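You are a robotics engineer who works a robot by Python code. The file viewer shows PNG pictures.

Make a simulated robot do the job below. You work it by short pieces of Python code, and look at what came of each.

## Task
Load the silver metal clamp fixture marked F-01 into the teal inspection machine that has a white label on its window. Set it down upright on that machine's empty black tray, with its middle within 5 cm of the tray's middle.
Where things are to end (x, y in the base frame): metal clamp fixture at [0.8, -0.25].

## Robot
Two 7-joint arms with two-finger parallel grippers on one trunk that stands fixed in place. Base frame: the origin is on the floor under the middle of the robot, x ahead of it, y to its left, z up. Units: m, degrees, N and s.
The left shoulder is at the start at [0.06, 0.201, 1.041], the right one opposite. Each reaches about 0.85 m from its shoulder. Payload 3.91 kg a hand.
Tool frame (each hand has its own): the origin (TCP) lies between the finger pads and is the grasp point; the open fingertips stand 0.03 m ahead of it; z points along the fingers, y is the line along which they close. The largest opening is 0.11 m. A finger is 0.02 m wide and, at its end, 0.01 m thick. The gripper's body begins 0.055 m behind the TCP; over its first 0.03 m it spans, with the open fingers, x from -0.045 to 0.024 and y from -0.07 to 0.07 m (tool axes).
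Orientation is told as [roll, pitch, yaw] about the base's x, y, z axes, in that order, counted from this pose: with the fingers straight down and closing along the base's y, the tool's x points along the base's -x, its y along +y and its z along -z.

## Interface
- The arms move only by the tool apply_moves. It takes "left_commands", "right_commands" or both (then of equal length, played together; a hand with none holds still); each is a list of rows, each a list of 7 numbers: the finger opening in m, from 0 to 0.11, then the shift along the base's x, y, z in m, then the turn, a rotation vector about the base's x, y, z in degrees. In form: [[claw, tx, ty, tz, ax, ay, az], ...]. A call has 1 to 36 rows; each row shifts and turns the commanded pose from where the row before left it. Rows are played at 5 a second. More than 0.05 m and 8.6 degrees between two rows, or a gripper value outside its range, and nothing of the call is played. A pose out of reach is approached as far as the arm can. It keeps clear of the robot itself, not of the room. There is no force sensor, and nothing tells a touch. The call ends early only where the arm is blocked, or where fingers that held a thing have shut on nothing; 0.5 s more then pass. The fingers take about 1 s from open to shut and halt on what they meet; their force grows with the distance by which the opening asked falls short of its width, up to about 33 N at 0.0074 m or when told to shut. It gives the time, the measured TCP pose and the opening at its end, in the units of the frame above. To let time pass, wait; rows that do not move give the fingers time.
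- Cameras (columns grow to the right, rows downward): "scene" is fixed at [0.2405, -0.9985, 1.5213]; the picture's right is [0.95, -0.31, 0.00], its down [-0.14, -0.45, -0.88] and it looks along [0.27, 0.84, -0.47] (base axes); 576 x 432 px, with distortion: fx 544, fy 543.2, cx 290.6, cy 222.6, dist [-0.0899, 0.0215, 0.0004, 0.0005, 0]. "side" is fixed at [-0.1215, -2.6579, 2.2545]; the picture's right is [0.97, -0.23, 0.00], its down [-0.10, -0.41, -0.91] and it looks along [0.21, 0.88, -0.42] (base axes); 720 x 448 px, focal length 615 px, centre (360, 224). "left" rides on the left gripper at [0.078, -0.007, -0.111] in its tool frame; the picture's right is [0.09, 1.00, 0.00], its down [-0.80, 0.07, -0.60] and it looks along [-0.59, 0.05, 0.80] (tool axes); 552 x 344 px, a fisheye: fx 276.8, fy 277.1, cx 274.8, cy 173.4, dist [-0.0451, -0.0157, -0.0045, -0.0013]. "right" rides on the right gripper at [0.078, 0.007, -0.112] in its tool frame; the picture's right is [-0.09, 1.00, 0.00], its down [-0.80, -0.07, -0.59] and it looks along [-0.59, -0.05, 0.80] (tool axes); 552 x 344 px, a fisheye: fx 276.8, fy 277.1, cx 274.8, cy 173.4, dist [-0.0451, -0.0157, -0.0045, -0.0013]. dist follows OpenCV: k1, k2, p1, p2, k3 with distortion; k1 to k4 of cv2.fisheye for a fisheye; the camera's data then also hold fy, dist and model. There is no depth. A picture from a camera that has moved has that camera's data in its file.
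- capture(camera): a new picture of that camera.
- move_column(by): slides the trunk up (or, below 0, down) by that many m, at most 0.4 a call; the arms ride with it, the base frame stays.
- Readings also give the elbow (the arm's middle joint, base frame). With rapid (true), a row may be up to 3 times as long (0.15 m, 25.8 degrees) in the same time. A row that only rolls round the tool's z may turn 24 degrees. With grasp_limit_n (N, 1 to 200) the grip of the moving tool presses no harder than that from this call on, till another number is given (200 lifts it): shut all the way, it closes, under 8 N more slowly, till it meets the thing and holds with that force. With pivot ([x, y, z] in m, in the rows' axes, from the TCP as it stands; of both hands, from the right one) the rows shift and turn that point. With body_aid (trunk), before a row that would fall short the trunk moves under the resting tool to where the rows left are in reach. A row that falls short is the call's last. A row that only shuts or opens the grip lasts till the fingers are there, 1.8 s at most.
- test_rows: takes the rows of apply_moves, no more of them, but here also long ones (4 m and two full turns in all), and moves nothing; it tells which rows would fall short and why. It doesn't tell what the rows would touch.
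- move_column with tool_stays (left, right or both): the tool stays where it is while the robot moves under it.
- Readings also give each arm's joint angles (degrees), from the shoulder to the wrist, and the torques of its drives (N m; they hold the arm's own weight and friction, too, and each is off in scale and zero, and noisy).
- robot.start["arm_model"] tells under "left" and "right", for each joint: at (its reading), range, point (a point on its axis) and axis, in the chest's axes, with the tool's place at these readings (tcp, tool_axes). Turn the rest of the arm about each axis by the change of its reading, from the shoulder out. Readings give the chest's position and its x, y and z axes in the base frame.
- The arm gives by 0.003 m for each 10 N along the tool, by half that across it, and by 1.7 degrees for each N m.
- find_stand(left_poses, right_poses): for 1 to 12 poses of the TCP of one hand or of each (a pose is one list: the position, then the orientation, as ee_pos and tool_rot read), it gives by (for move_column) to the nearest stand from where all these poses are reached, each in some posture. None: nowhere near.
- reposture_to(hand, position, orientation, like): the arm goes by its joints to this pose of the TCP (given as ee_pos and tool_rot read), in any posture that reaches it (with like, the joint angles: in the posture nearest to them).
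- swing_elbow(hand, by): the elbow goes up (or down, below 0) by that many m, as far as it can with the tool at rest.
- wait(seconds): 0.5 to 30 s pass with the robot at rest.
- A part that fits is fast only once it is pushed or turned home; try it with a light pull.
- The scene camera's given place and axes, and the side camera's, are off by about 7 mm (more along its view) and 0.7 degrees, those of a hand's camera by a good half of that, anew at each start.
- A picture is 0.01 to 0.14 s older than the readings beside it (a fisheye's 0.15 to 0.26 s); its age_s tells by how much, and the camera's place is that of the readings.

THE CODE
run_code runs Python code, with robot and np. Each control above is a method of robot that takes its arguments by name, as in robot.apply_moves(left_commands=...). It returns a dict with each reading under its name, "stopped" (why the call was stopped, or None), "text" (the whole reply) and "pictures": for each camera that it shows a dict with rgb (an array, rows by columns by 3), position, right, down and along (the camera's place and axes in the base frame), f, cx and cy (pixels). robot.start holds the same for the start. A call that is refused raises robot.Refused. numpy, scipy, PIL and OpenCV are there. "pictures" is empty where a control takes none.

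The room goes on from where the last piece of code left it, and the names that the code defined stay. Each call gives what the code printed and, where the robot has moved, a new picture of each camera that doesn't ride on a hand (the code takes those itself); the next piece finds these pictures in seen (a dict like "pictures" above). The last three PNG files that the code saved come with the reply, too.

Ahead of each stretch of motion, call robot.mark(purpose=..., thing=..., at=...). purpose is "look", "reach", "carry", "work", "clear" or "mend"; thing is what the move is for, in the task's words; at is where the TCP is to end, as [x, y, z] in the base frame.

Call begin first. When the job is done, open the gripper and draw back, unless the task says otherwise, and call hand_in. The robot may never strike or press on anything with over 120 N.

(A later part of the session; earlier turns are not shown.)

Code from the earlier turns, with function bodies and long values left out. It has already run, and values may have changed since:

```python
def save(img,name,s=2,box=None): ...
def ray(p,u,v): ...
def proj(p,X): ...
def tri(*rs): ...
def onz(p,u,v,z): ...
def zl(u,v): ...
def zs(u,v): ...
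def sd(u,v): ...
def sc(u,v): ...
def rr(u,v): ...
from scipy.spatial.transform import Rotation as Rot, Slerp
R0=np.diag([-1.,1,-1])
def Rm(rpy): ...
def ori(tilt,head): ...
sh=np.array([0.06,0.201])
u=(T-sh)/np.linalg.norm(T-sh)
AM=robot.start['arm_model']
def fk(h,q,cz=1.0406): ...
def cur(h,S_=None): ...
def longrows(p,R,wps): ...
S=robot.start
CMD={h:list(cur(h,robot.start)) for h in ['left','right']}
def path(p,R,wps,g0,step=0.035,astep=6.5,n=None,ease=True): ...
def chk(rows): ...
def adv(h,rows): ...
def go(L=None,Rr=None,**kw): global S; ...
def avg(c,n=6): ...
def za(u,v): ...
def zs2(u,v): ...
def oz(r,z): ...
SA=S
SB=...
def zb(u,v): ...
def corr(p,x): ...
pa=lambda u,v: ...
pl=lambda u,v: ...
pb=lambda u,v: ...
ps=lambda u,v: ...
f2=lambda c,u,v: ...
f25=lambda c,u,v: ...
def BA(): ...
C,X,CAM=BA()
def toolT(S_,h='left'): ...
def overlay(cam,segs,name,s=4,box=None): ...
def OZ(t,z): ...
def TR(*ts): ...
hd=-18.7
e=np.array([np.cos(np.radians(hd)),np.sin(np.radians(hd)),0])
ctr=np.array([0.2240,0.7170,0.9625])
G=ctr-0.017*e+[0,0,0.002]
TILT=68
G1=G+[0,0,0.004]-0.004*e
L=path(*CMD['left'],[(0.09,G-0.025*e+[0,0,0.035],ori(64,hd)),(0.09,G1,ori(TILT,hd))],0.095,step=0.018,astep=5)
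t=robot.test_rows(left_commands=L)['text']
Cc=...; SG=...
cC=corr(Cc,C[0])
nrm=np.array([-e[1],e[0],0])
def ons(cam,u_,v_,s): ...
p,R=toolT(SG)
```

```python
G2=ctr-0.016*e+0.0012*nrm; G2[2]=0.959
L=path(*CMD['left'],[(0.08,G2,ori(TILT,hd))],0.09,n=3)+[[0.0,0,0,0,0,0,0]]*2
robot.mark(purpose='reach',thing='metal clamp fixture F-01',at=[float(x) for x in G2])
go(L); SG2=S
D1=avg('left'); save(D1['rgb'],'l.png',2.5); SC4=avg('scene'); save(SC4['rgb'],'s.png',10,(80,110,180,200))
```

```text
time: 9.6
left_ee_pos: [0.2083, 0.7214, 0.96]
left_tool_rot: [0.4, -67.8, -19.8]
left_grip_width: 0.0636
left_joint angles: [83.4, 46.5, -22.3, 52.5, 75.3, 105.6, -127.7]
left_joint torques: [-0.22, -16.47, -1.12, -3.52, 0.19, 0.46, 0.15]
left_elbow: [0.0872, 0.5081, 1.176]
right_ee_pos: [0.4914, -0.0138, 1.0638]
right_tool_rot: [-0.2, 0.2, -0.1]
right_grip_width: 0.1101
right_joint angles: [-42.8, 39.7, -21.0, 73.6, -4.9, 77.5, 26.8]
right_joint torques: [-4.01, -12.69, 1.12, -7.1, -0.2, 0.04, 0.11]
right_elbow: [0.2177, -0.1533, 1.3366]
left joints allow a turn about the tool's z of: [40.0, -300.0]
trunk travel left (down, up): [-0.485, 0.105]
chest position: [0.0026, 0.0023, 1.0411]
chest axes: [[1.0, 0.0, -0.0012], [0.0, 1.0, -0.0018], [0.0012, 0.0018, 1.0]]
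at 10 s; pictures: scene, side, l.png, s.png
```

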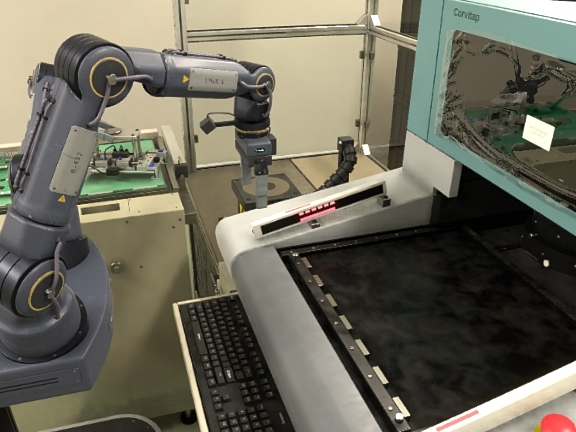

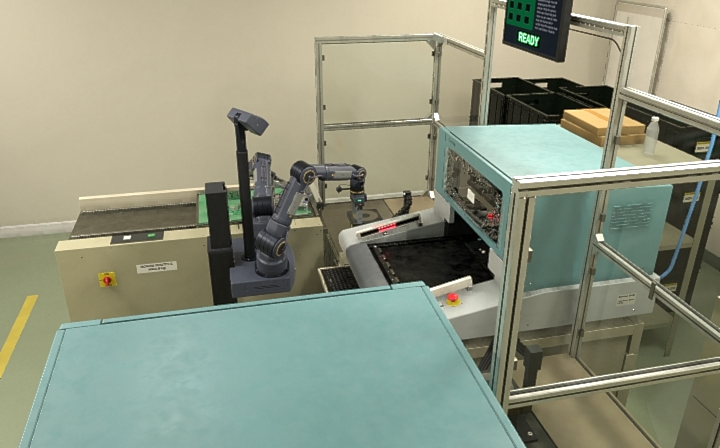

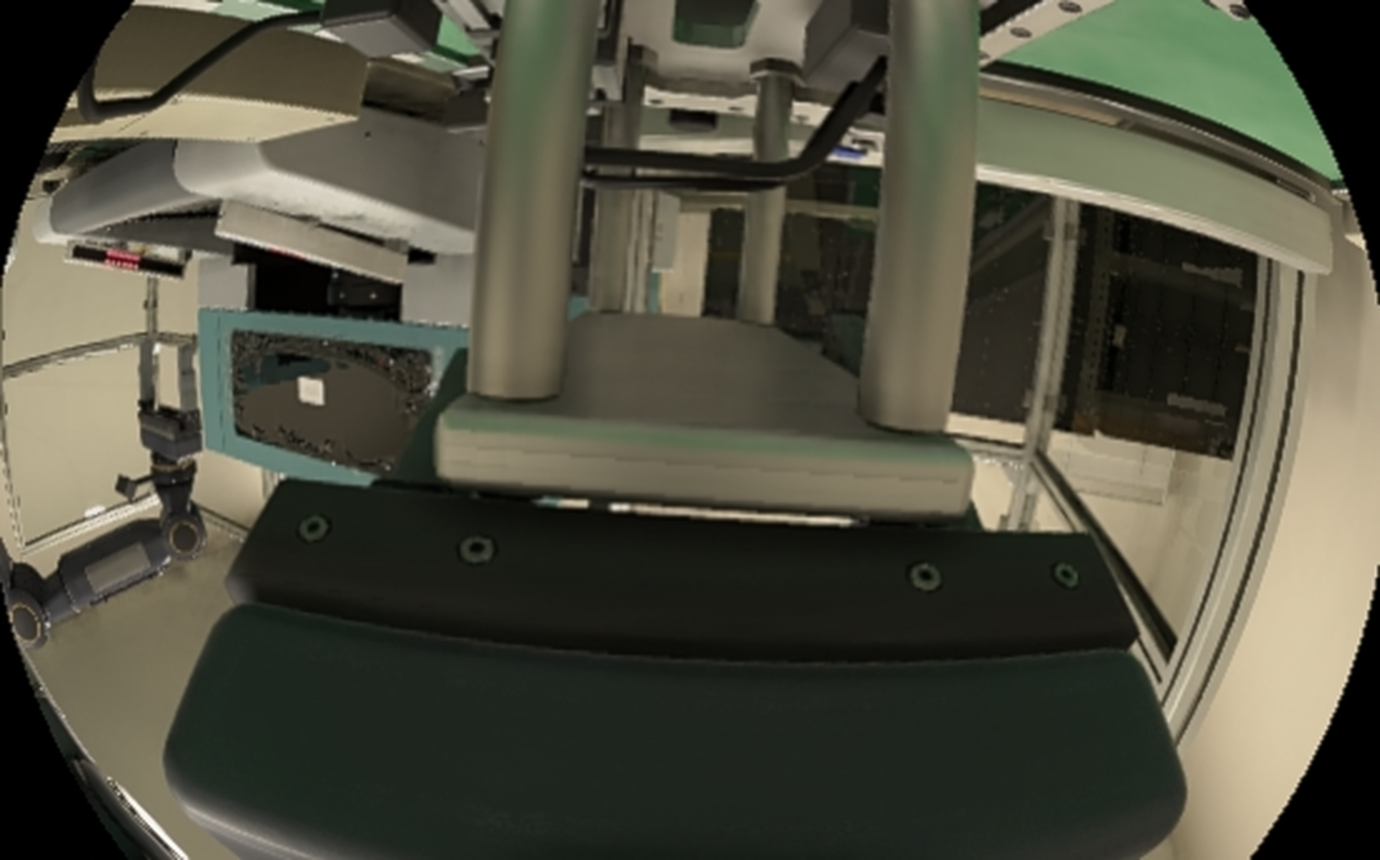

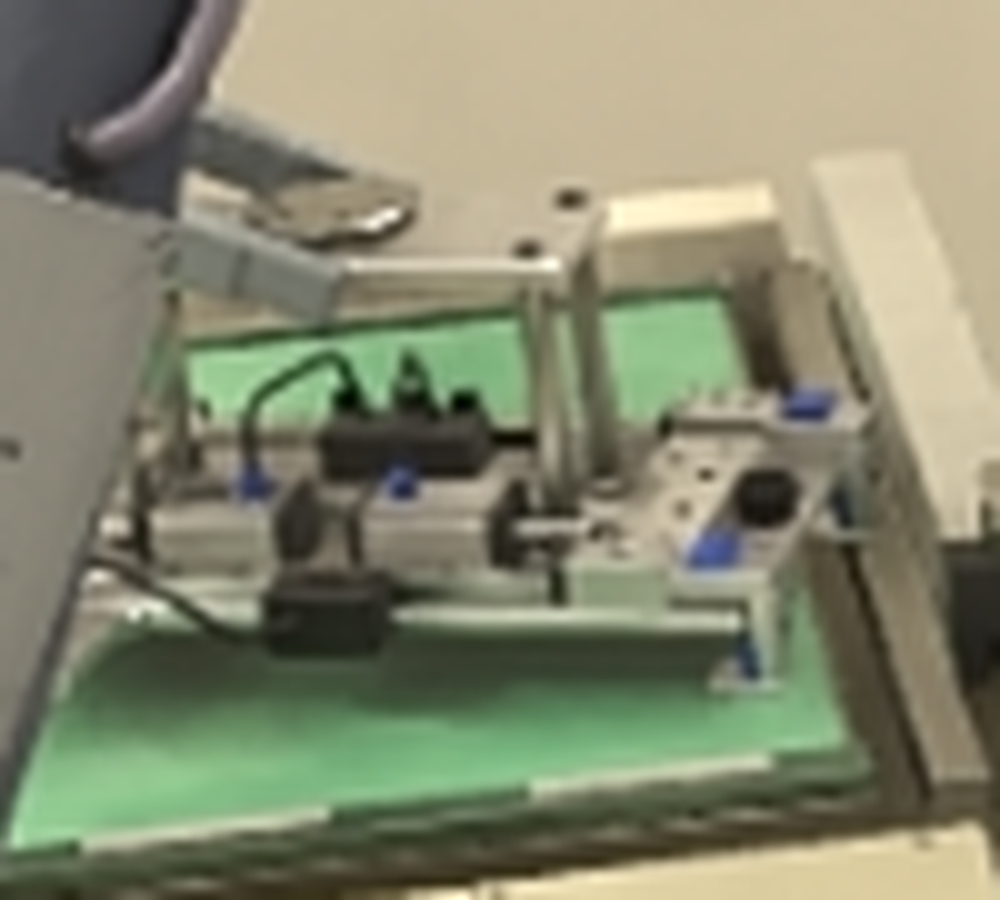

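```python
L=path(*CMD['left'],[(0.0,G2+[0,0,0.045],ori(TILT,hd))],0.0,n=6)
robot.mark(purpose='carry',thing='metal clamp fixture F-01',at=[float(x) for x in G2+[0,0,0.045]])
go(L); SL=S
D2=avg('left',3); save(D2['rgb'],'l.png',2.5); SC5=avg('scene',3); save(SC5['rgb'],'s.png',10,(80,100,180,190))
```

```text
time: 11.6
left_ee_pos: [0.209, 0.7215, 1.0054]
left_tool_rot: [-0.1, -68.0, -18.7]
left_grip_width: 0.0112
left_joint angles: [83.4, 41.9, -21.9, 52.9, 75.0, 106.9, -123.5]
left_joint torques: [-1.07, -18.57, -0.78, -5.2, 0.82, 0.49, -0.03]
left_elbow: [0.0836, 0.499, 1.2028]
right_ee_pos: [0.4915, -0.0137, 1.0638]
right_tool_rot: [-0.2, 0.2, -0.1]
right_grip_width: 0.1101
right_joint angles: [-42.8, 39.7, -21.0, 73.6, -4.9, 77.5, 26.8]
right_joint torques: [-3.76, -13.46, 0.97, -6.74, -0.2, 0.08, 0.09]
right_elbow: [0.2177, -0.1533, 1.3366]
left joints allow a turn about the tool's z of: [50.0, -290.0]
trunk travel left (down, up): [-0.486, 0.104]
chest position: [0.0025, 0.0024, 1.041]
chest axes: [[1.0, 0.0, -0.0012], [0.0, 1.0, -0.0019], [0.0012, 0.0019, 1.0]]
stopped in row 6 (left hand): the held thing left the tool; the commanded pose is now the measured one
at 12 s; pictures: scene, side, l.png, s.png
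```

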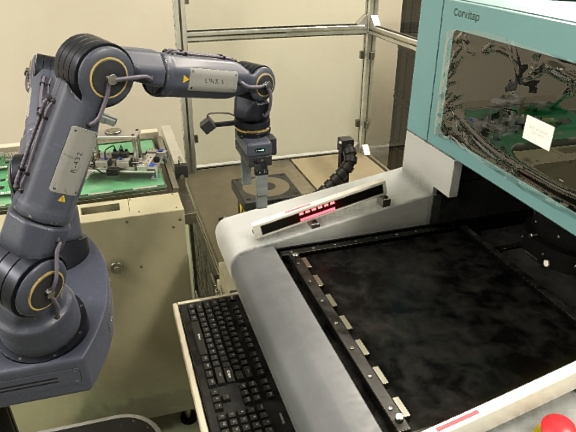

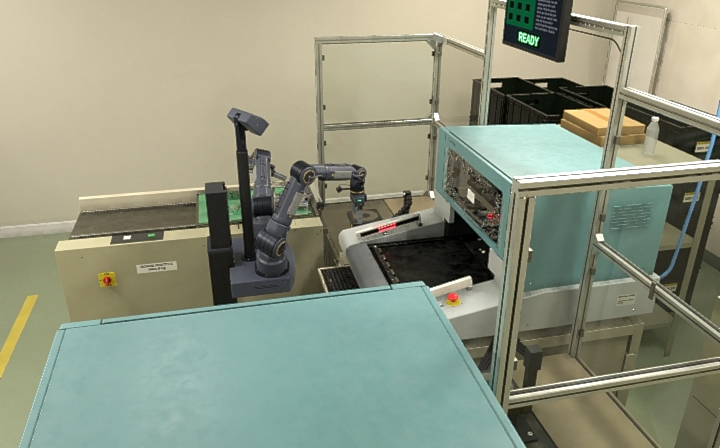

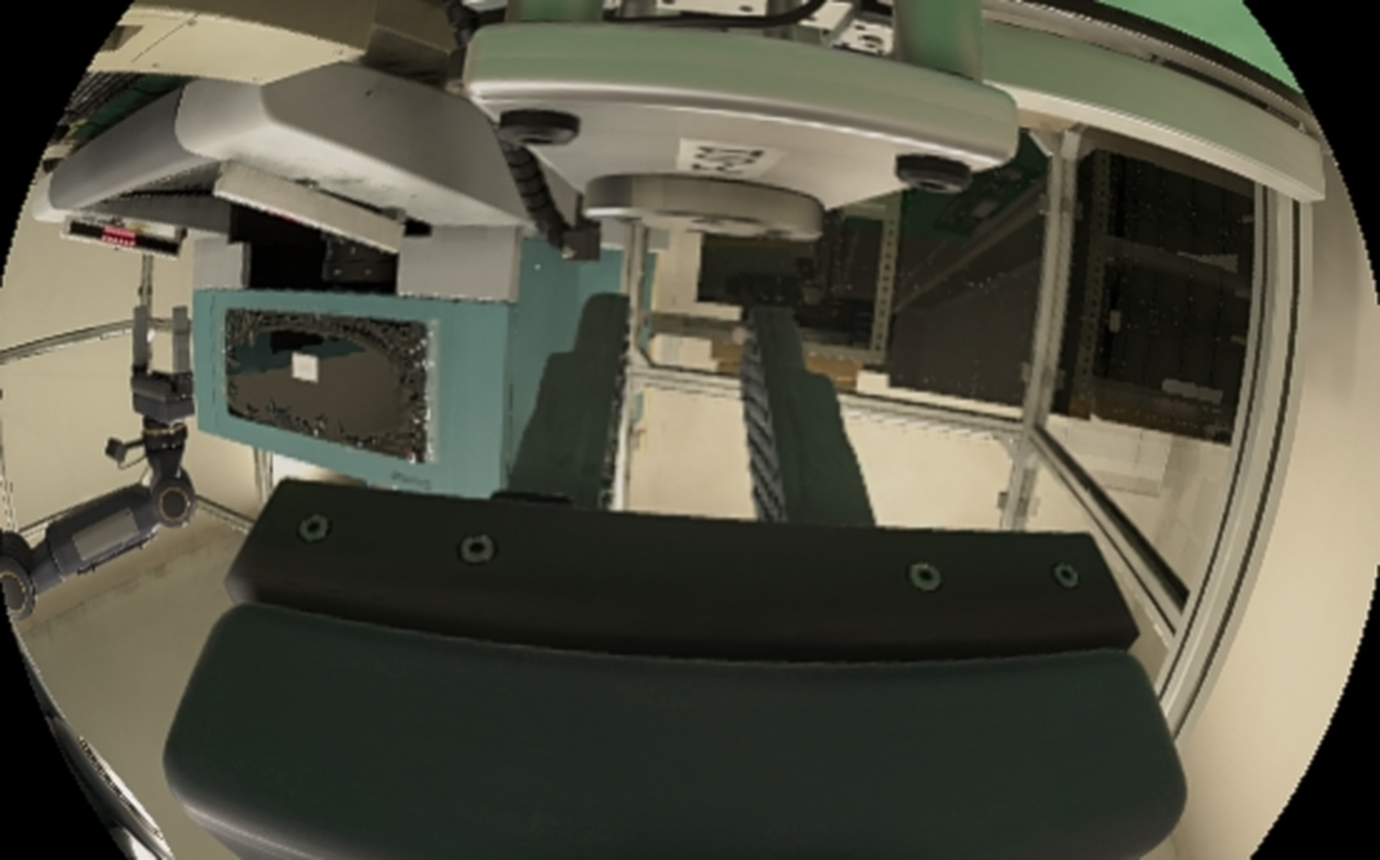

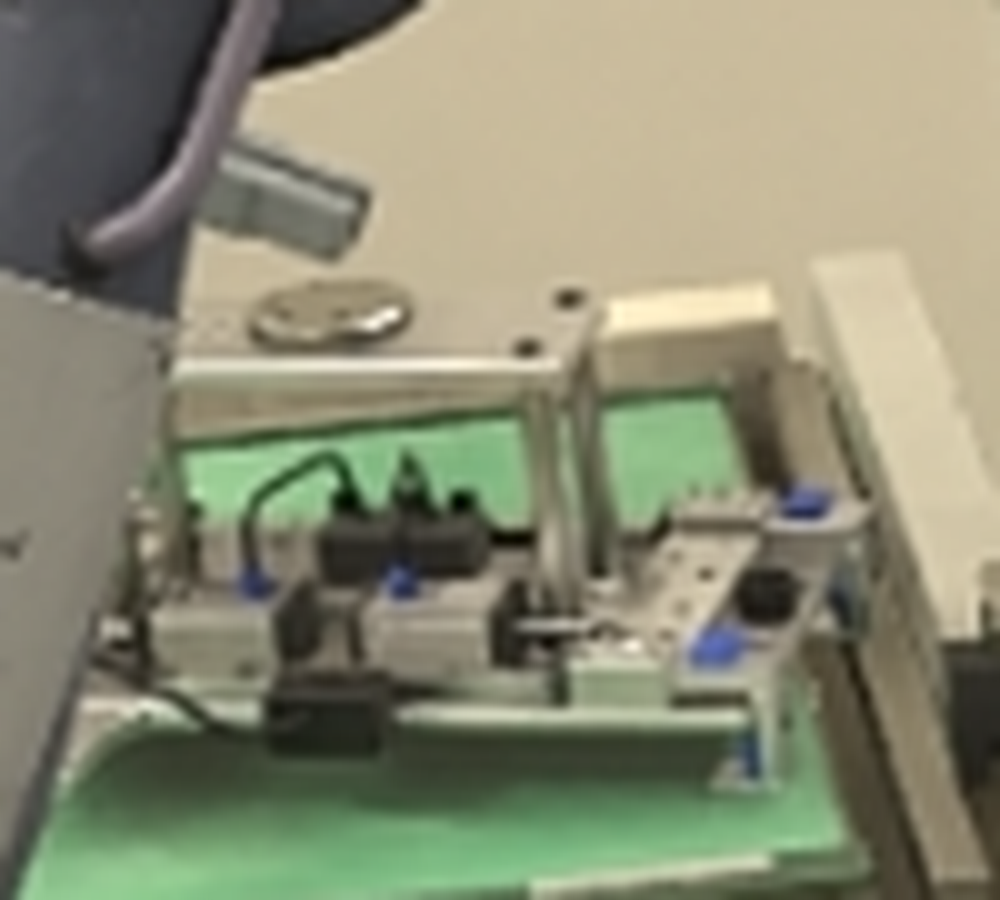

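```python
CMD['left']=list(cur('left',SL))
cD=corr(D2,C[0])
for n,uv,s in [('topL',(468,92),-.0795),('topR',(1014,160),-.0795),('b1',(538,128),-.07),('b2',(932,175),-.07),('disc top',(703,225),0),('disc L',(585,210),0),('disc R',(823,232),0)]:
    print(n,ons(cD,*uv,s))
print('tubes',ons(cC,700,124,-0.02),ons(cC,700,152,0.02),ons(cC,700,124,-0.01),ons(cC,700,152,0.01))
def side(head,pitch=0,flip=1):
    h=np.radians(head);pp=np.radians(pitch)
    z=np.array([np.cos(h)*np.cos(pp),np.sin(h)*np.cos(pp),np.sin(pp)]); x=flip*np.array([-np.sin(h),np.cos(h),0]); y=np.cross(z,x)
    return Rot.from_matrix(np.c_[x,y,z]@R0.T)
F=ctr-0.005*nrm; F[2]=0.9555
for flip in (1,-1):
  for D in [0.84,0.85]:
    p=sh+u*D
    W=[(0.04,F-0.075*nrm+[0,0,0.07],side(71.3,-15,flip)),(0.04,F-0.075*nrm,side(71.3,0,flip)),(0.04,F,side(71.3,0,flip)),(0.04,F+[0,0,0.1],side(71.3,0,flip)),(0.04,[0.47,0.52,1.13],side(38,0,flip)),(0.04,[0.61,0.14,1.14],side(-6,0,flip)),(0.04,[0.69,-0.15,1.11],side(-29,0,flip)),(0.04,[p[0],p[1],1.01],side(-31.4,0,flip)),(0.04,[p[0],p[1],0.97],side(-31.4,0,flip))]
    r=robot.test_rows(left_commands=longrows(*CMD['left'],W),right_commands=longrows(*CMD['right'],[(0.11,[0.38,-0.34,1.07],ori(30,10))]*len(W)))
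    print(flip,D,r['text'])
print(r.keys())
```

```text
topL (np.float64(-0.0329), np.float64(0.9583))
topR (np.float64(0.0294), np.float64(0.9585))
b1 (np.float64(-0.0263), np.float64(0.9608))
b2 (np.float64(0.0226), np.float64(0.961))
disc top (np.float64(-0.0017), np.float64(0.9683))
disc L (np.float64(-0.0277), np.float64(0.9669))
disc R (np.float64(0.0252), np.float64(0.9667))
tubes (np.float64(-0.007), np.float64(0.9133)) (np.float64(-0.0046), np.float64(0.9132)) (np.float64(-0.0066), np.float64(0.9114)) (np.float64(-0.0051), np.float64(0.9147))
1 0.84 left hand would fall short: row 2, 3, 4, 5, 7, 8, 9 (row 2: joint 1, 5 at its end (1 is at the shoulder); short by 0.058 m and 13.0 degrees; another posture of the arm reaches the last pose; with body_aid the robot looks for a place from which the rows are in reach)
1 0.85 left hand would fall short: row 2, 3, 4, 5, 7, 8, 9 (row 2: joint 1, 5 at its end (1 is at the shoulder); short by 0.058 m and 13.0 degrees; another posture of the arm reaches the last pose; with body_aid the robot looks for a place from which the rows are in reach)
-1 0.84 left hand would fall short: row 2, 3, 4, 5, 7, 8, 9 (row 2: joint 1, 5 at its end (1 is at the shoulder); short by 0.056 m and 13.0 degrees; another posture of the arm reaches the last pose; with body_aid the robot looks for a place from which the rows are in reach)
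-1 0.85 left hand would fall short: row 2, 3, 4, 5, 7, 8, 9 (row 2: joint 1, 5 at its end (1 is at the shoulder); short by 0.056 m and 13.0 degrees; another posture of the arm reaches the last pose; with body_aid the robot looks for a place from which the rows are in reach)
dict_keys(['stopped', 'text', 'left hand would fall short', 'pictures'])
at 12 s; pictures: scene, side
```

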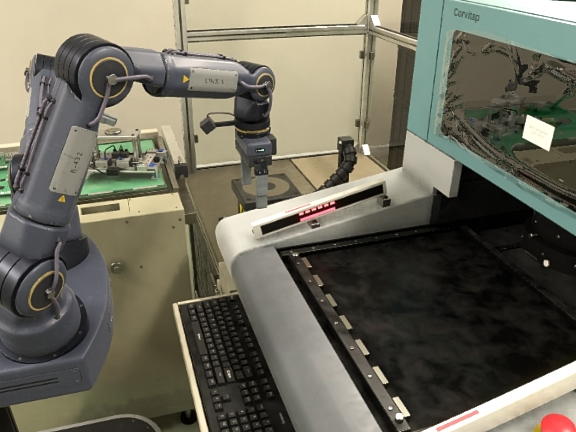

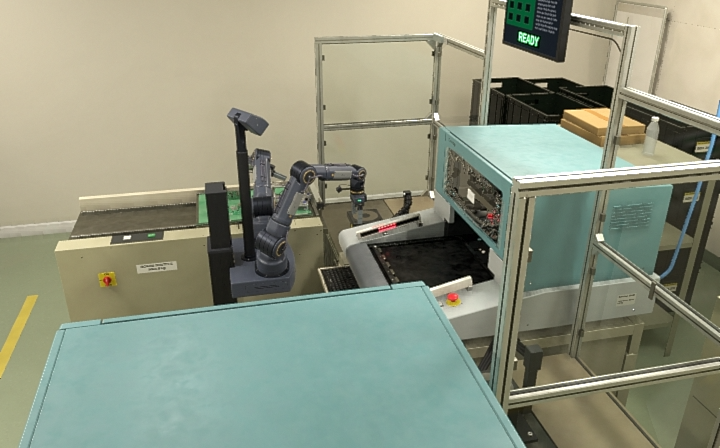

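```python
def boxpts(x,y,z,n=4):
    g=np.meshgrid(np.linspace(*x,n),np.linspace(*y,n+2),np.linspace(*z,n+1)); return np.c_[g[0].ravel(),g[1].ravel(),g[2].ravel()]
def handpts(g):
    return np.r_[boxpts((-.01,.01),(g/2,g/2+.015),(-.055,.03)),boxpts((-.01,.01),(-g/2-.015,-g/2),(-.055,.03)),boxpts((-.045,.024),(-.06,.06),(-.085,-.055)),boxpts((-.045,.04),(-.055,.055),(-.25,-.085)),boxpts((.055,.11),(-.03,.02),(-.15,-.095))]
FB=[((-.08,.08),(-.032,.032),(.948,.961)),((-.027,.027),(-.027,.027),(.958,.967)),((-.078,-.062),(-.032,.032),(.84,.95)),((.062,.078),(-.032,.032),(.84,.95)),((-.15,.15),(-.13,.08),(.83,.88)),((-.06,.06),(-.055,.055),(.83,.90))]
def clear(p,R,g):
    Q=p+handpts(g)@(R.as_matrix()@R0).T; Q=np.c_[(Q-ctr)@e,(Q-ctr)@nrm,Q[:,2]]
    return min(np.linalg.norm(np.maximum(0,np.maximum(np.array(b)[:,0]-Q,Q-np.array(b)[:,1])),axis=1).min() for b in FB)
def roll(p,R,rows):
    out=[]
    for r in rows:
        p=p+np.array(r[1:4]);R=Rot.from_rotvec(r[4:],degrees=True)*R; out.append((p,R,r[0]))
    return out
def mix(tilt,rl): return Rot.from_rotvec(e*np.radians(rl))*Rm(ori(tilt,hd))
F=ctr-0.005*nrm; F[2]=0.9575
PRE=F-0.075*nrm
p=sh+u*0.845
REST=[(0.04,F,side(71.3)),(0.04,F+[0,0,0.1],side(71.3)),(0.04,[0.47,0.52,1.13],side(38)),(0.04,[0.61,0.14,1.14],side(-6)),(0.04,[0.69,-0.15,1.11],side(-29)),(0.04,[p[0],p[1],1.01],side(-31.4)),(0.04,[p[0],p[1],0.97],side(-31.4))]
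cands={}
for name,tl,rl in [('a',0,20),('b',0,35),('c',10,30),('d',15,40),('e',20,25),('f',-8,25)]:
    W=[(0.02,ctr-0.01*e-0.02*nrm+[0,0,0.06],mix((68+tl)/2,rl*0.3)),(0.03,ctr-0.055*nrm+[0,0,0.055],mix(tl,rl)),(0.04,PRE+[0,0,0.025],mix(0,70)),(0.04,PRE,side(71.3))]
    cands[name]=W
    L=path(*CMD['left'],W,0.012,astep=7.2)
    LL=L+longrows(PRE,side(71.3),REST)
    Rr=[[0.11,0,0,0,0,0,0]]*len(L)+longrows(*CMD['right'],[(0.11,[0.38,-0.34,1.07],ori(30,10))]*len(REST))
    print(name,chk(L),round(min(clear(*x) for x in roll(*CMD['left'],L)),4),robot.test_rows(left_commands=LL,right_commands=Rr)['text'])
```

```text
a (22, np.float64(0.0088), np.float64(8.23)) 0.0182 left hand would fall short: row 20, 21, 22, 23, 24, 25, 26, 27, 28, 29 (row 20: joint 5 at its end (1 is at the shoulder); short by 0.011 m and 9.0 degrees; another posture of the arm reaches the last pose; with body_aid the robot looks for a place from which the rows are in reach)
b (21, np.float64(0.0099), np.float64(7.62)) 0.0182 left hand would fall short: row 18, 19, 20, 21, 22, 23, 24, 25, 26, 27, 28 (row 18: joint 5 at its end (1 is at the shoulder); short by 0.003 m and 3.0 degrees; another posture of the arm reaches the last pose; with body_aid the robot looks for a place from which the rows are in reach)
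c (20, np.float64(0.0087), np.float64(7.69)) 0.0182 left hand would fall short: row 24, 25, 26, 27 (row 24: joint 1, 7 at its end (1 is at the shoulder); short by 0.063 m and 7.0 degrees; another posture of the arm reaches the last pose; with body_aid the robot looks for a place from which the rows are in reach)
d (19, np.float64(0.0106), np.float64(7.48)) 0.0182 left hand would fall short: row 23, 24, 25, 26 (row 23: joint 1, 7 at its end (1 is at the shoulder); short by 0.064 m and 7.0 degrees; another posture of the arm reaches the last pose; with body_aid the robot looks for a place from which the rows are in reach)
e (20, np.float64(0.0097), np.float64(7.48)) 0.0182 left hand would fall short: row 24, 25, 26, 27 (row 24: joint 1, 7 at its end (1 is at the shoulder); short by 0.063 m and 7.0 degrees; another posture of the arm reaches the last pose; with body_aid the robot looks for a place from which the rows are in reach)
f (23, np.float64(0.0086), np.float64(8.05)) 0.0182 left hand would fall short: row 21, 22, 23, 24, 25, 26, 27, 28, 29, 30 (row 21: joint 5 at its end (1 is at the shoulder); short by 0.011 m and 9.0 degrees; another posture of the arm reaches the last pose; with body_aid the robot looks for a place from which the rows are in reach)
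at 12 s; pictures: scene, side
```

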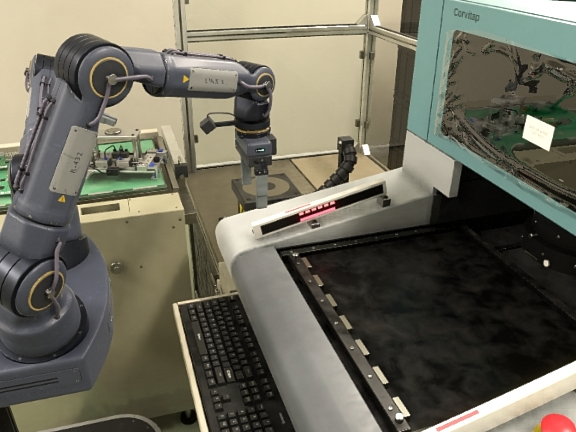

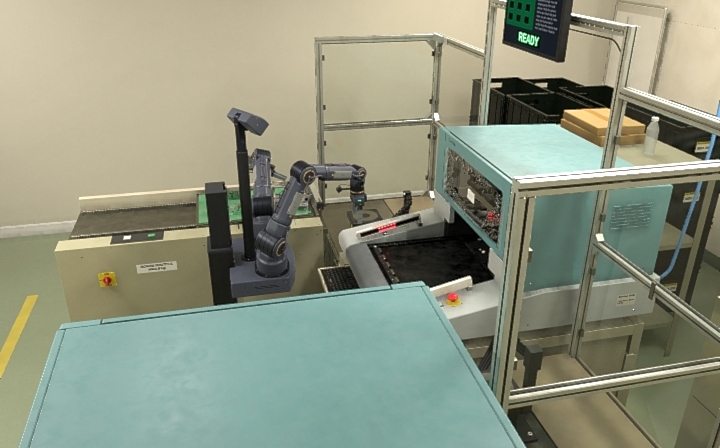

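```python
def jac(q):
    p0,R0_,_=fk('left',q); J=np.zeros((6,7))
    for i in range(7):
        q2=np.array(q,float); q2[i]+=0.01; p1,R1,_=fk('left',q2)
        J[:,i]=np.r_[p1-p0,Rot.from_matrix(R1@R0_.T).as_rotvec()]/np.radians(0.01)
    return p0,R0_,J
lim=np.array(AM['left']['range'])
def sim(q,p,R,rows,sub=4):
    q=np.array(q,float); out=[]
    for r in rows:
        k=max(sub,int(np.linalg.norm(r[1:4])/0.01),int(np.linalg.norm(r[4:])/2))
        for _ in range(k):
            p=p+np.array(r[1:4])/k; R=Rot.from_rotvec(np.array(r[4:])/k,degrees=True)*R
            for it in range(2):
                p0,Rc,J=jac(q); er=np.r_[p-p0,Rot.from_matrix(R.as_matrix()@R0@Rc.T).as_rotvec()]
                q=np.clip(q+np.degrees(J.T@np.linalg.solve(J@J.T+1e-4*np.eye(6),er)),lim[:,0],lim[:,1])
        out.append(q.copy())
    return np.array(out)
np.set_printoptions(suppress=True,linewidth=150)
L1=path(*cur('left',robot.start),[(0.11,[0.135,0.54,1.15],[0,0,-10])],0.11)
print(sim(robot.start['left_joint angles'],*cur('left',robot.start),L1)[-1].round(1),SA['left_joint angles'])
L2=path(*cur('left',SA),[(0.10,[0.14,0.68,1.12],ori(25,-17)),(0.095,[0.15,0.72,1.06],ori(45,-20))],0.11,astep=6)
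print(sim(SA['left_joint angles'],*cur('left',SA),L2)[-1].round(1),SB['left_joint angles'])
REST=[(0.04,F,side(71.3)),(0.04,F+[0,0,0.06],side(71.3)),(0.04,[0.32,0.72,1.07],side(63)),(0.04,[0.53,0.59,1.12],side(39)),(0.04,[0.67,0.28,1.16],side(7)),(0.04,[0.68,0.05,1.16],side(-14)),(0.04,[0.71,-0.17,1.13],side(-29)),(0.04,[p[0],p[1],1.01],side(-31.4)),(0.04,[p[0],p[1],0.97],side(-31.4))]
for name in 'cde':
    L=path(*CMD['left'],cands[name],0.012,astep=7.2)
    LL=L+longrows(PRE,side(71.3),REST)
    Rr=[[0.11,0,0,0,0,0,0]]*len(L)+longrows(*CMD['right'],[(0.11,[0.38,-0.34,1.07],ori(30,10))]*len(REST))
    print(name,robot.test_rows(left_commands=LL,right_commands=Rr)['text'])
    Q=sim(SL['left_joint angles'],*CMD['left'],LL)
    print(np.c_[Q.round(0),np.array([fk('left',q)[2][3] for q in Q]).round(2)][list(range(0,len(L)-1,2))+list(range(len(L)-1,len(LL)))])
```

```text
[ 20.5 -17.1 -33.3  87.8 -20.9  89.7 -67. ] [19.8, -18.1, -32.8, 88.2, -21.9, 90.5, -66.1]
[  74.3   36.3  -47.9   48.    70.   112.2 -122.6] [77.3, 33.7, -39.6, 49.3, 64.3, 109.8, -122.0]
c left hand would fall short: row 25, 26, 27, 28, 29 (row 25: joint 1, 7 at its end (1 is at the shoulder); short by 0.017 m and 1.0 degrees; another posture of the arm reaches the last pose; with body_aid the robot looks for a place from which the rows are in reach)
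[[  82.     41.    -23.     53.     74.    106.   -123.      0.09    0.49    1.21]
 [  76.     34.    -28.     59.     65.     98.   -126.      0.1     0.47    1.24]
 [  67.     26.    -33.     67.     55.     86.   -128.      0.11    0.43    1.28]
 [  56.     17.    -37.     79.     44.     68.   -127.      0.11    0.39    1.32]
 [  44.      7.    -38.     92.     28.     46.   -119.      0.09    0.34    1.35]
 [  37.      1.    -37.    104.     17.     24.   -111.      0.06    0.32    1.36]
 [  16.     -4.    -54.    117.     30.     -1.   -128.      0.04    0.31    1.36]
 [ -31.    -12.    -97.    127.     15.    -32.   -120.     -0.      0.35    1.34]
 [ -49.    -28.   -110.    132.      7.    -61.   -127.     -0.05    0.42    1.28]
 [ -57.    -43.   -120.    132.    -10.    -80.   -130.     -0.07    0.47    1.21]
 [ -58.    -45.   -122.    131.    -14.    -83.   -130.     -0.07    0.47    1.19]
 [ -62.    -47.   -121.    117.    -12.    -71.   -130.     -0.06    0.48    1.18]
 [ -57.    -36.   -115.    118.     -4.    -65.   -128.     -0.05    0.45    1.24]
 [ -67.    -32.   -112.    109.      3.    -54.   -133.     -0.01    0.45    1.25]
 [ -97.    -34.   -113.    101.     11.    -46.   -148.      0.08    0.47    1.24]
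 [-129.    -44.   -112.     98.     20.    -46.   -167.      0.21    0.46    1.21]
 [-129.    -58.   -105.    103.     19.    -54.   -172.      0.24    0.47    1.13]
 [-129.    -78.   -105.    107.      7.    -69.   -172.      0.27    0.47    1.02]
 [-129.    -84.   -114.    152.    -29.    -81.   -148.      0.27    0.46    0.99]
 [-129.    -84.   -125.    152.    -68.    -83.   -101.      0.27    0.46    0.99]]
d left hand would fall short: row 24, 25, 26, 27, 28 (row 24: joint 1, 7 at its end (1 is at the shoulder); short by 0.016 m and 1.0 degrees; another posture of the arm reaches the last pose; with body_aid the robot looks for a place from which the rows are in reach)
[[  82.     41.    -23.     53.     74.    105.   -124.      0.09    0.49    1.21]
 [  76.     33.    -28.     60.     66.     97.   -128.      0.1     0.47    1.25]
 [  68.     25.    -32.     70.     57.     84.   -132.      0.11    0.43    1.29]
 [  59.     15.    -34.     83.     50.     64.   -136.      0.1     0.38    1.32]
 [  51.      6.    -34.     97.     44.     40.   -138.      0.08    0.34    1.35]
 [  48.     -0.    -31.    110.     58.     19.   -156.      0.06    0.31    1.36]
 [  61.     -0.    -14.    123.    153.     19.   -172.      0.06    0.31    1.36]
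 [   5.      1.    -60.    127.    164.     17.   -172.      0.06    0.32    1.36]
 [  13.     98.   -106.    134.    164.     73.   -172.      0.38    0.26    0.97]
 [  15.    105.   -101.    137.    164.     75.   -172.      0.38    0.25    0.93]
 [  21.    102.   -106.    122.    164.     65.   -172.      0.37    0.29    0.93]
 [  19.     93.   -111.    121.    164.     66.   -172.      0.38    0.3     0.98]
 [  12.     87.   -116.    110.    164.     59.   -172.      0.39    0.27    1.03]
 [ -10.     86.   -118.    101.    164.     55.   -172.      0.39    0.15    1.08]
 [ -40.     93.   -118.     98.    160.     54.   -166.      0.32   -0.01    1.1 ]
 [ -57.    100.   -115.     92.    161.     52.   -162.      0.24   -0.08    1.08]
 [ -59.    104.   -113.     64.    164.     35.   -158.      0.23   -0.09    1.06]
 [ -36.    108.   -123.     18.    164.     10.   -172.      0.32   -0.01    1.01]
 [ -28.    110.   -147.      9.    164.      4.   -172.      0.34    0.02    0.98]]
e left hand would fall short: row 25, 26, 27, 28, 29 (row 25: joint 1, 7 at its end (1 is at the shoulder); short by 0.015 m and 1.0 degrees; another posture of the arm reaches the last pose; with body_aid the robot looks for a place from which the rows are in reach)
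[[  82.     41.    -23.     53.     74.    106.   -123.      0.09    0.49    1.21]
 [  76.     34.    -28.     59.     65.     98.   -126.      0.1     0.47    1.24]
 [  68.     25.    -32.     69.     56.     86.   -129.      0.11    0.43    1.28]
 [  56.     15.    -36.     82.     45.     66.   -129.      0.11    0.38    1.32]
 [  48.      6.    -36.     95.     37.     45.   -129.      0.08    0.34    1.35]
 [  46.      0.    -33.    108.     45.     25.   -141.      0.06    0.32    1.36]
 [  47.     -1.    -29.    119.    122.     12.   -172.      0.05    0.31    1.36]
 [  44.      1.    -28.    126.    164.     22.   -172.      0.06    0.32    1.36]
 [  12.     90.   -109.    132.    164.     72.   -172.      0.39    0.27    1.02]
 [  14.    103.   -102.    136.    164.     74.   -172.      0.38    0.25    0.94]
 [  15.    105.   -101.    137.    164.     75.   -172.      0.38    0.25    0.93]
 [  21.    102.   -106.    122.    164.     65.   -172.      0.37    0.29    0.93]
 [  19.     93.   -111.    121.    164.     66.   -172.      0.38    0.3     0.98]
 [  12.     87.   -116.    110.    164.     59.   -172.      0.39    0.27    1.03]
 [ -10.     86.   -118.    101.    164.     55.   -172.      0.39    0.15    1.08]
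 [ -40.     93.   -118.     98.    160.     54.   -166.      0.32   -0.01    1.1 ]
 [ -57.    100.   -115.     92.    161.     52.   -162.      0.24   -0.08    1.08]
 [ -59.    104.   -113.     64.    164.     35.   -158.      0.23   -0.09    1.06]
 [ -36.    108.   -123.     18.    164.     10.   -172.      0.32   -0.01    1.01]
 [ -28.    110.   -147.      9.    164.      4.   -172.      0.34    0.02    0.98]]
at 12 s; pictures: scene, side
```

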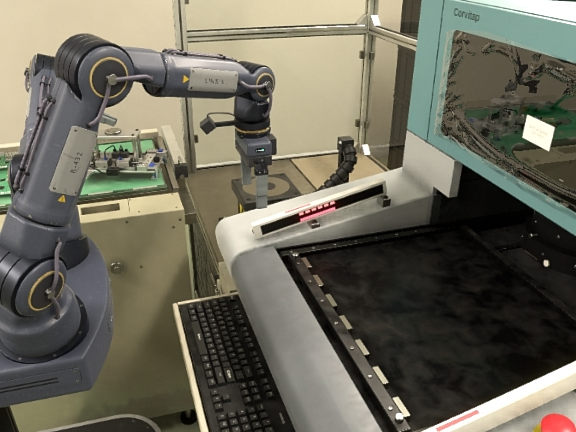

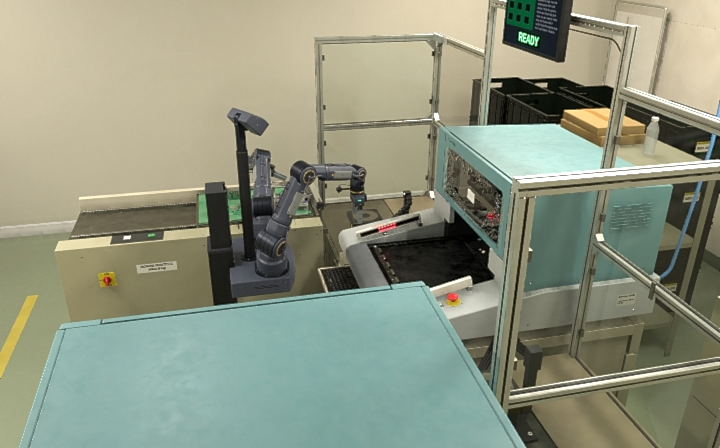

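```python
def qpose(q):
    p_,R_,_=fk('left',q); return p_+[0.003,0.003,0],Rot.from_matrix(R_@R0.T)
cands={}
for name,qs in {
 'g':[[76,24,-14,66,48,75,-112],[72,16,-6,82,18,25,-100],[70,15,-2,104,4,-33,-93]],
 'h':[[76,24,-14,66,40,75,-108],[72,16,-6,82,8,25,-95],[70,15,-2,104,0,-33,-91]],
 'i':[[76,26,-14,62,52,70,-114],[72,19,-8,76,25,20,-108],[70,16,-4,102,10,-35,-98]],
 'j':[[76,26,-14,62,40,70,-108],[72,19,-8,76,5,20,-95],[70,16,-4,102,0,-35,-93]]}.items():
    W=[(g,*qpose(q)) for g,q in zip([0.02,0.03,0.04],qs)]+[(0.04,PRE+0.012*nrm+[0,0,0.05],side(71.3)),(0.04,PRE,side(71.3))]
    cands[name]=W
    L=path(*CMD['left'],W,0.012,astep=7.0,step=0.028)
    LL=L+longrows(PRE,side(71.3),REST)
    Rr=[[0.11,0,0,0,0,0,0]]*len(L)+longrows(*CMD['right'],[(0.11,[0.38,-0.34,1.07],ori(30,10))]*len(REST))
    print(name,[w[1].round(3) for w in W],chk(L),round(min(clear(*x) for x in roll(*CMD['left'],L)),4))
    print(robot.test_rows(left_commands=LL,right_commands=Rr)['text'])
    Q=sim(SL['left_joint angles'],*CMD['left'],LL)
    print(np.c_[Q.round(0),np.array([fk('left',q)[2][3] for q in Q]).round(2)][list(range(1,len(L)-1,3))+list(range(len(L)-1,len(LL),2))+[-1]])
```

```text
g [array([0.236, 0.728, 1.028]), array([0.214, 0.784, 1.015]), array([0.231, 0.775, 1.035]), array([0.202, 0.653, 1.008]), array([0.198, 0.641, 0.958])] (24, np.float64(0.0364), np.float64(7.78)) 0.0113
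every row is in reach
[[  79.     38.    -25.     56.     71.    101.   -121.      0.1     0.48    1.22]
 [  65.     28.    -33.     64.     59.     82.   -115.      0.12    0.44    1.27]
 [  54.     23.    -39.     71.     48.     60.   -113.      0.14    0.41    1.3 ]
 [  46.     21.    -43.     80.     44.     33.   -116.      0.14    0.39    1.31]
 [ 103.     16.     37.     95.     52.    -12.   -146.      0.04    0.4     1.31]
 [ 116.     24.     57.    104.     15.    -39.   -124.     -0.      0.42    1.29]
 [ 122.     26.     59.    126.     -2.    -68.   -117.     -0.02    0.42    1.28]
 [ 117.     37.     52.    132.    -10.    -83.   -122.     -0.04    0.46    1.23]
 [ 116.     40.     51.    131.    -12.    -84.   -123.     -0.04    0.47    1.22]
 [ 117.     30.     56.    118.     -4.    -66.   -120.     -0.02    0.44    1.26]
 [  80.     31.     61.    101.     10.    -45.   -143.      0.09    0.46    1.26]
 [  19.     51.     58.     92.     20.    -42.   -166.      0.31    0.35    1.21]
 [ -21.     99.     64.     18.    -16.    -10.   -157.      0.37    0.07    1.03]
 [ -21.    104.     71.     15.    -41.    -10.   -140.      0.36    0.06    1.  ]]
h [array([0.214, 0.722, 1.011]), array([0.2  , 0.786, 1.011]), array([0.238, 0.773, 1.036]), array([0.202, 0.653, 1.008]), array([0.198, 0.641, 0.958])] (26, np.float64(0.035), np.float64(7.52)) 0.0052
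every row is in reach
[[  80.     39.    -25.     54.     70.    102.   -120.      0.1     0.49    1.22]
 [  68.     31.    -34.     61.     57.     88.   -114.      0.12    0.45    1.26]
 [  57.     25.    -40.     68.     46.     70.   -111.      0.14    0.42    1.29]
 [  48.     23.    -45.     74.     39.     47.   -112.      0.15    0.4     1.3 ]
 [  44.     18.    -40.     87.     43.     16.   -123.      0.13    0.38    1.32]
 [ 108.     18.     44.    100.     22.    -23.   -123.      0.03    0.41    1.31]
 [ 113.     22.     50.    112.      4.    -49.   -114.      0.01    0.42    1.3 ]
 [ 115.     24.     49.    131.     -5.    -76.   -113.     -0.      0.42    1.29]
 [ 111.     37.     44.    131.    -11.    -85.   -118.     -0.01    0.47    1.23]
 [ 112.     27.     48.    118.     -3.    -66.   -115.      0.      0.44    1.28]
 [  77.     28.     56.    101.     10.    -45.   -138.      0.1     0.45    1.27]
 [  18.     50.     56.     92.     19.    -42.   -163.      0.3     0.35    1.22]
 [ -21.     99.     61.     18.    -16.    -10.   -155.      0.37    0.07    1.03]
 [ -21.    104.     68.     15.    -40.    -10.   -138.      0.37    0.06    1.01]]
i [array([0.247, 0.763, 1.037]), array([0.21 , 0.83 , 1.039]), array([0.205, 0.793, 1.042]), array([0.202, 0.653, 1.008]), array([0.198, 0.641, 0.958])] (25, np.float64(0.0345), np.float64(7.91)) 0.0119
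every row is in reach
[[  79.     38.    -24.     54.     73.    100.   -121.      0.1     0.49    1.22]
 [  68.     30.    -31.     59.     65.     81.   -117.      0.12    0.45    1.26]
 [  59.     27.    -38.     64.     56.     61.   -116.      0.14    0.43    1.28]
 [  51.     25.    -42.     70.     51.     38.   -120.      0.15    0.41    1.29]
 [  80.     17.      7.     86.     66.     -3.   -154.      0.07    0.4     1.31]
 [ 114.     24.     52.    102.     19.    -40.   -126.      0.      0.42    1.29]
 [ 120.     23.     56.    121.      1.    -62.   -115.     -0.01    0.41    1.3 ]
 [ 118.     31.     52.    132.     -7.    -79.   -119.     -0.02    0.44    1.26]
 [ 115.     39.     48.    131.    -12.    -85.   -121.     -0.03    0.47    1.22]
 [ 116.     29.     54.    118.     -4.    -66.   -118.     -0.01    0.44    1.27]
 [  79.     30.     59.    101.     10.    -45.   -141.      0.09    0.46    1.26]
 [  19.     51.     57.     92.     20.    -42.   -165.      0.31    0.35    1.21]
 [ -21.     99.     63.     18.    -16.    -10.   -156.      0.37    0.07    1.03]
 [ -21.    104.     70.     15.    -40.    -10.   -140.      0.37    0.06    1.  ]]
j [array([0.216, 0.757, 1.012]), array([0.187, 0.832, 1.033]), array([0.224, 0.788, 1.045]), array([0.202, 0.653, 1.008]), array([0.198, 0.641, 0.958])] (26, np.float64(0.0347), np.float64(8.04)) 0.0109
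every row is in reach
[[  80.     39.    -25.     54.     71.    101.   -121.      0.1     0.49    1.22]
 [  69.     32.    -34.     58.     59.     86.   -115.      0.12    0.46    1.25]
 [  59.     28.    -40.     62.     50.     68.   -112.      0.14    0.43    1.27]
 [  51.     27.    -46.     67.     44.     47.   -114.      0.15    0.42    1.28]
 [  47.     23.    -43.     79.     46.     18.   -126.      0.15    0.4     1.3 ]
 [ 106.     20.     41.     97.     18.    -27.   -123.      0.03    0.42    1.3 ]
 [ 112.     20.     47.    113.      2.    -52.   -112.      0.02    0.41    1.3 ]
 [ 113.     23.     46.    130.     -4.    -75.   -111.      0.01    0.42    1.29]
 [ 109.     35.     41.    131.    -10.    -86.   -116.     -0.01    0.47    1.24]
 [ 110.     26.     45.    118.     -3.    -66.   -113.      0.01    0.43    1.28]
 [  75.     28.     54.    101.      9.    -45.   -137.      0.1     0.45    1.27]
 [  17.     49.     55.     92.     19.    -42.   -162.      0.3     0.35    1.22]
 [ -21.     99.     60.     18.    -15.    -10.   -154.      0.37    0.07    1.03]
 [ -21.    104.     67.     15.    -39.    -10.   -138.      0.37    0.06    1.01]]
at 12 s; pictures: scene, side
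```

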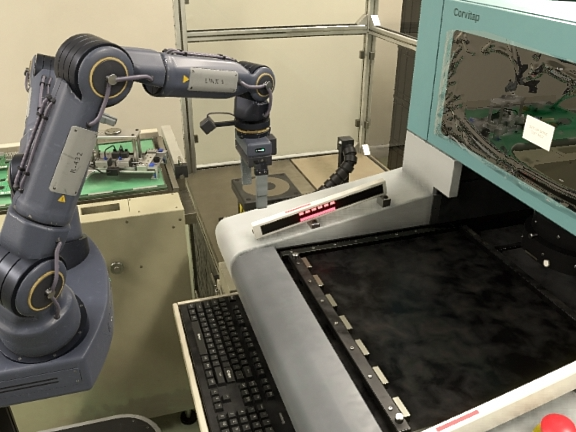

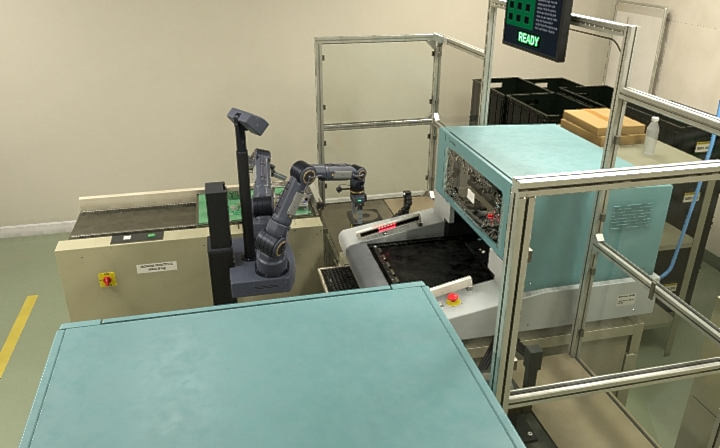

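```python
res=[]
for dz in (0.025,):
  for dt in (0,-8,-16):
    for base in 'hj':
        W0=cands[base]
        W=[(W0[0][0],W0[0][1]+[0,0,dz+.005],W0[0][2]),(W0[1][0],W0[1][1]+[0,0,dz]+e*0.2*np.radians(dt)*0.5,Rot.from_rotvec(-nrm*np.radians(dt))*W0[1][2]),(W0[2][0],W0[2][1]+[0,0,dz]+e*0.1*np.radians(dt),Rot.from_rotvec(-nrm*np.radians(dt))*W0[2][2]),(0.04,PRE+0.008*nrm+[0,0,0.06],side(71.3)),(0.04,PRE,side(71.3))]
        L=path(*CMD['left'],W,0.012,astep=7.0,step=0.028)
        LL=L+longrows(PRE,side(71.3),REST)
        Rr=[[0.11,0,0,0,0,0,0]]*len(L)+longrows(*CMD['right'],[(0.11,[0.38,-0.34,1.07],ori(30,10))]*len(REST))
        Q=sim(SL['left_joint angles'],*CMD['left'],L)
        print(base,dt,chk(L),[int(1000*clear(*x)) for x in roll(*CMD['left'],L)],Q[-1].round(0),np.abs(np.diff(Q,axis=0)).max().round(0),Q[:,1].min().round(0))
        try: print('   ',robot.test_rows(left_commands=LL[:36],right_commands=Rr[:36])['text'])
        except Exception as ex: print(ex)
        res.append((base,dt,W,L))
```

```text
h 0 (26, np.float64(0.0372), np.float64(7.73)) [20, 24, 31, 37, 42, 42, 40, 37, 34, 31, 33, 37, 39, 45, 53, 55, 52, 47, 40, 40, 38, 27, 20, 15, 17, 18] [ 105.   34.   36.  131.   -9.  -86. -113.] 45.0 12.0
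    every row is in reach
j 0 (27, np.float64(0.0341), np.float64(7.96)) [19, 23, 28, 32, 36, 39, 41, 42, 45, 55, 64, 73, 81, 84, 77, 69, 62, 57, 52, 44, 48, 40, 28, 20, 15, 17, 18] [ 104.   33.   35.  131.   -9.  -86. -113.] 51.0 14.0
    every row is in reach
h -8 (27, np.float64(0.0371), np.float64(7.85)) [20, 24, 31, 37, 42, 42, 41, 38, 35, 33, 33, 36, 38, 40, 47, 53, 53, 50, 46, 39, 40, 37, 27, 20, 15, 17, 18] [ 71.  28.  -3. 131.  -3. -88. -94.] 21.0 11.0
    every row is in reach
j -8 (28, np.float64(0.0343), np.float64(8.14)) [19, 23, 28, 32, 36, 39, 41, 42, 44, 53, 60, 68, 77, 83, 76, 68, 61, 55, 51, 47, 40, 47, 40, 28, 20, 15, 17, 18] [ 81.  29.   8. 131.  -5. -88. -99.] 32.0 11.0
    every row is in reach
h -16 (28, np.float64(0.0372), np.float64(8.23)) [20, 24, 31, 37, 41, 42, 41, 38, 36, 35, 34, 36, 36, 38, 40, 47, 49, 46, 43, 41, 35, 39, 37, 26, 20, 15, 17, 18] [ 51.  31. -27. 131.   0. -89. -82.] 12.0 12.0
    every row is in reach
j -16 (29, np.float64(0.0346), np.float64(8.39)) [19, 23, 28, 32, 36, 39, 41, 41, 44, 52, 57, 64, 72, 79, 78, 71, 63, 54, 48, 45, 42, 38, 48, 39, 28, 20, 15, 17, 18] [ 64.  29. -11. 131.  -2. -88. -90.] 19.0 11.0
    every row is in reach
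at 12 s; pictures: scene, side
```

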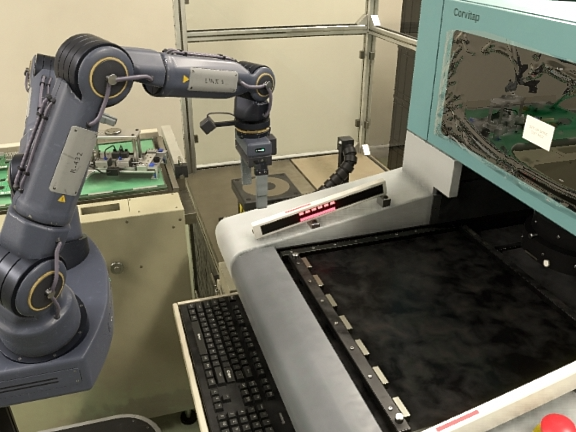

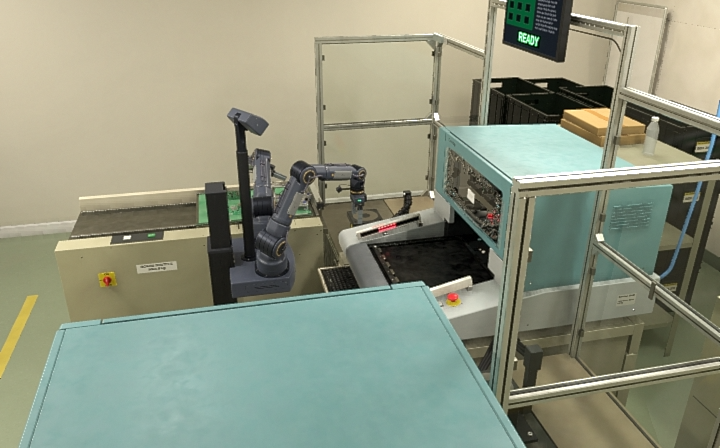

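```python
dt=-12;dz=0.025;W0=cands['h']
W=[(W0[0][0],W0[0][1]+[0,0,dz+.005],W0[0][2]),(W0[1][0],W0[1][1]+[0,0,dz]+e*0.1*np.radians(dt),Rot.from_rotvec(-nrm*np.radians(dt))*W0[1][2]),(W0[2][0],W0[2][1]+[0,0,dz]+e*0.1*np.radians(dt),Rot.from_rotvec(-nrm*np.radians(dt))*W0[2][2]),(0.04,PRE+0.008*nrm+[0,0,0.06],side(71.3)),(0.04,PRE,side(71.3))]
L=path(*CMD['left'],W,0.014,astep=7.0,step=0.028)
LL=L+longrows(PRE,side(71.3),REST[:-2]+REST[-1:])
Rr=[[0.11,0,0,0,0,0,0]]*len(L)+longrows(*CMD['right'],[(0.11,[0.38,-0.34,1.07],ori(30,10))]*(len(REST)-1))
t=robot.test_rows(left_commands=LL,right_commands=Rr)['text']; print(chk(L),t)
if 'every row' in t:
    robot.mark(purpose='mend',thing='metal clamp fixture F-01',at=[float(x) for x in PRE])
    go(L); SP=S
    E=avg('left',4); save(E['rgb'],'l.png',2.5); SC6=avg('scene',4); save(SC6['rgb'],'s.png',10,(80,110,180,200))
```

```text
(28, np.float64(0.0363), np.float64(7.88)) every row is in reach
time: 17.7
left_ee_pos: [0.1972, 0.6421, 0.956]
left_tool_rot: [89.8, 0.2, -18.3]
left_grip_width: 0.0393
left_joint angles: [59.4, 29.2, -17.1, 131.8, -1.1, -89.1, -87.6]
left_joint torques: [-1.67, -11.96, -0.29, -1.49, 0.1, -1.07, -0.01]
left_elbow: [0.1429, 0.4371, 1.2693]
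right_ee_pos: [0.4915, -0.0138, 1.0639]
right_tool_rot: [-0.2, 0.2, -0.1]
right_grip_width: 0.1101
right_joint angles: [-42.9, 39.7, -21.0, 73.6, -5.0, 77.5, 26.9]
right_joint torques: [-3.88, -12.82, 1.26, -7.01, -0.2, 0.07, 0.09]
right_elbow: [0.2177, -0.1533, 1.3366]
left joints allow a turn about the tool's z of: [190.0, -310.0]
trunk travel left (down, up): [-0.486, 0.104]
chest position: [0.0028, 0.0019, 1.041]
chest axes: [[1.0, 0.0, -0.0014], [0.0, 1.0, -0.0014], [0.0014, 0.0014, 1.0]]
at 18 s; pictures: scene, side, l.png, s.png
```

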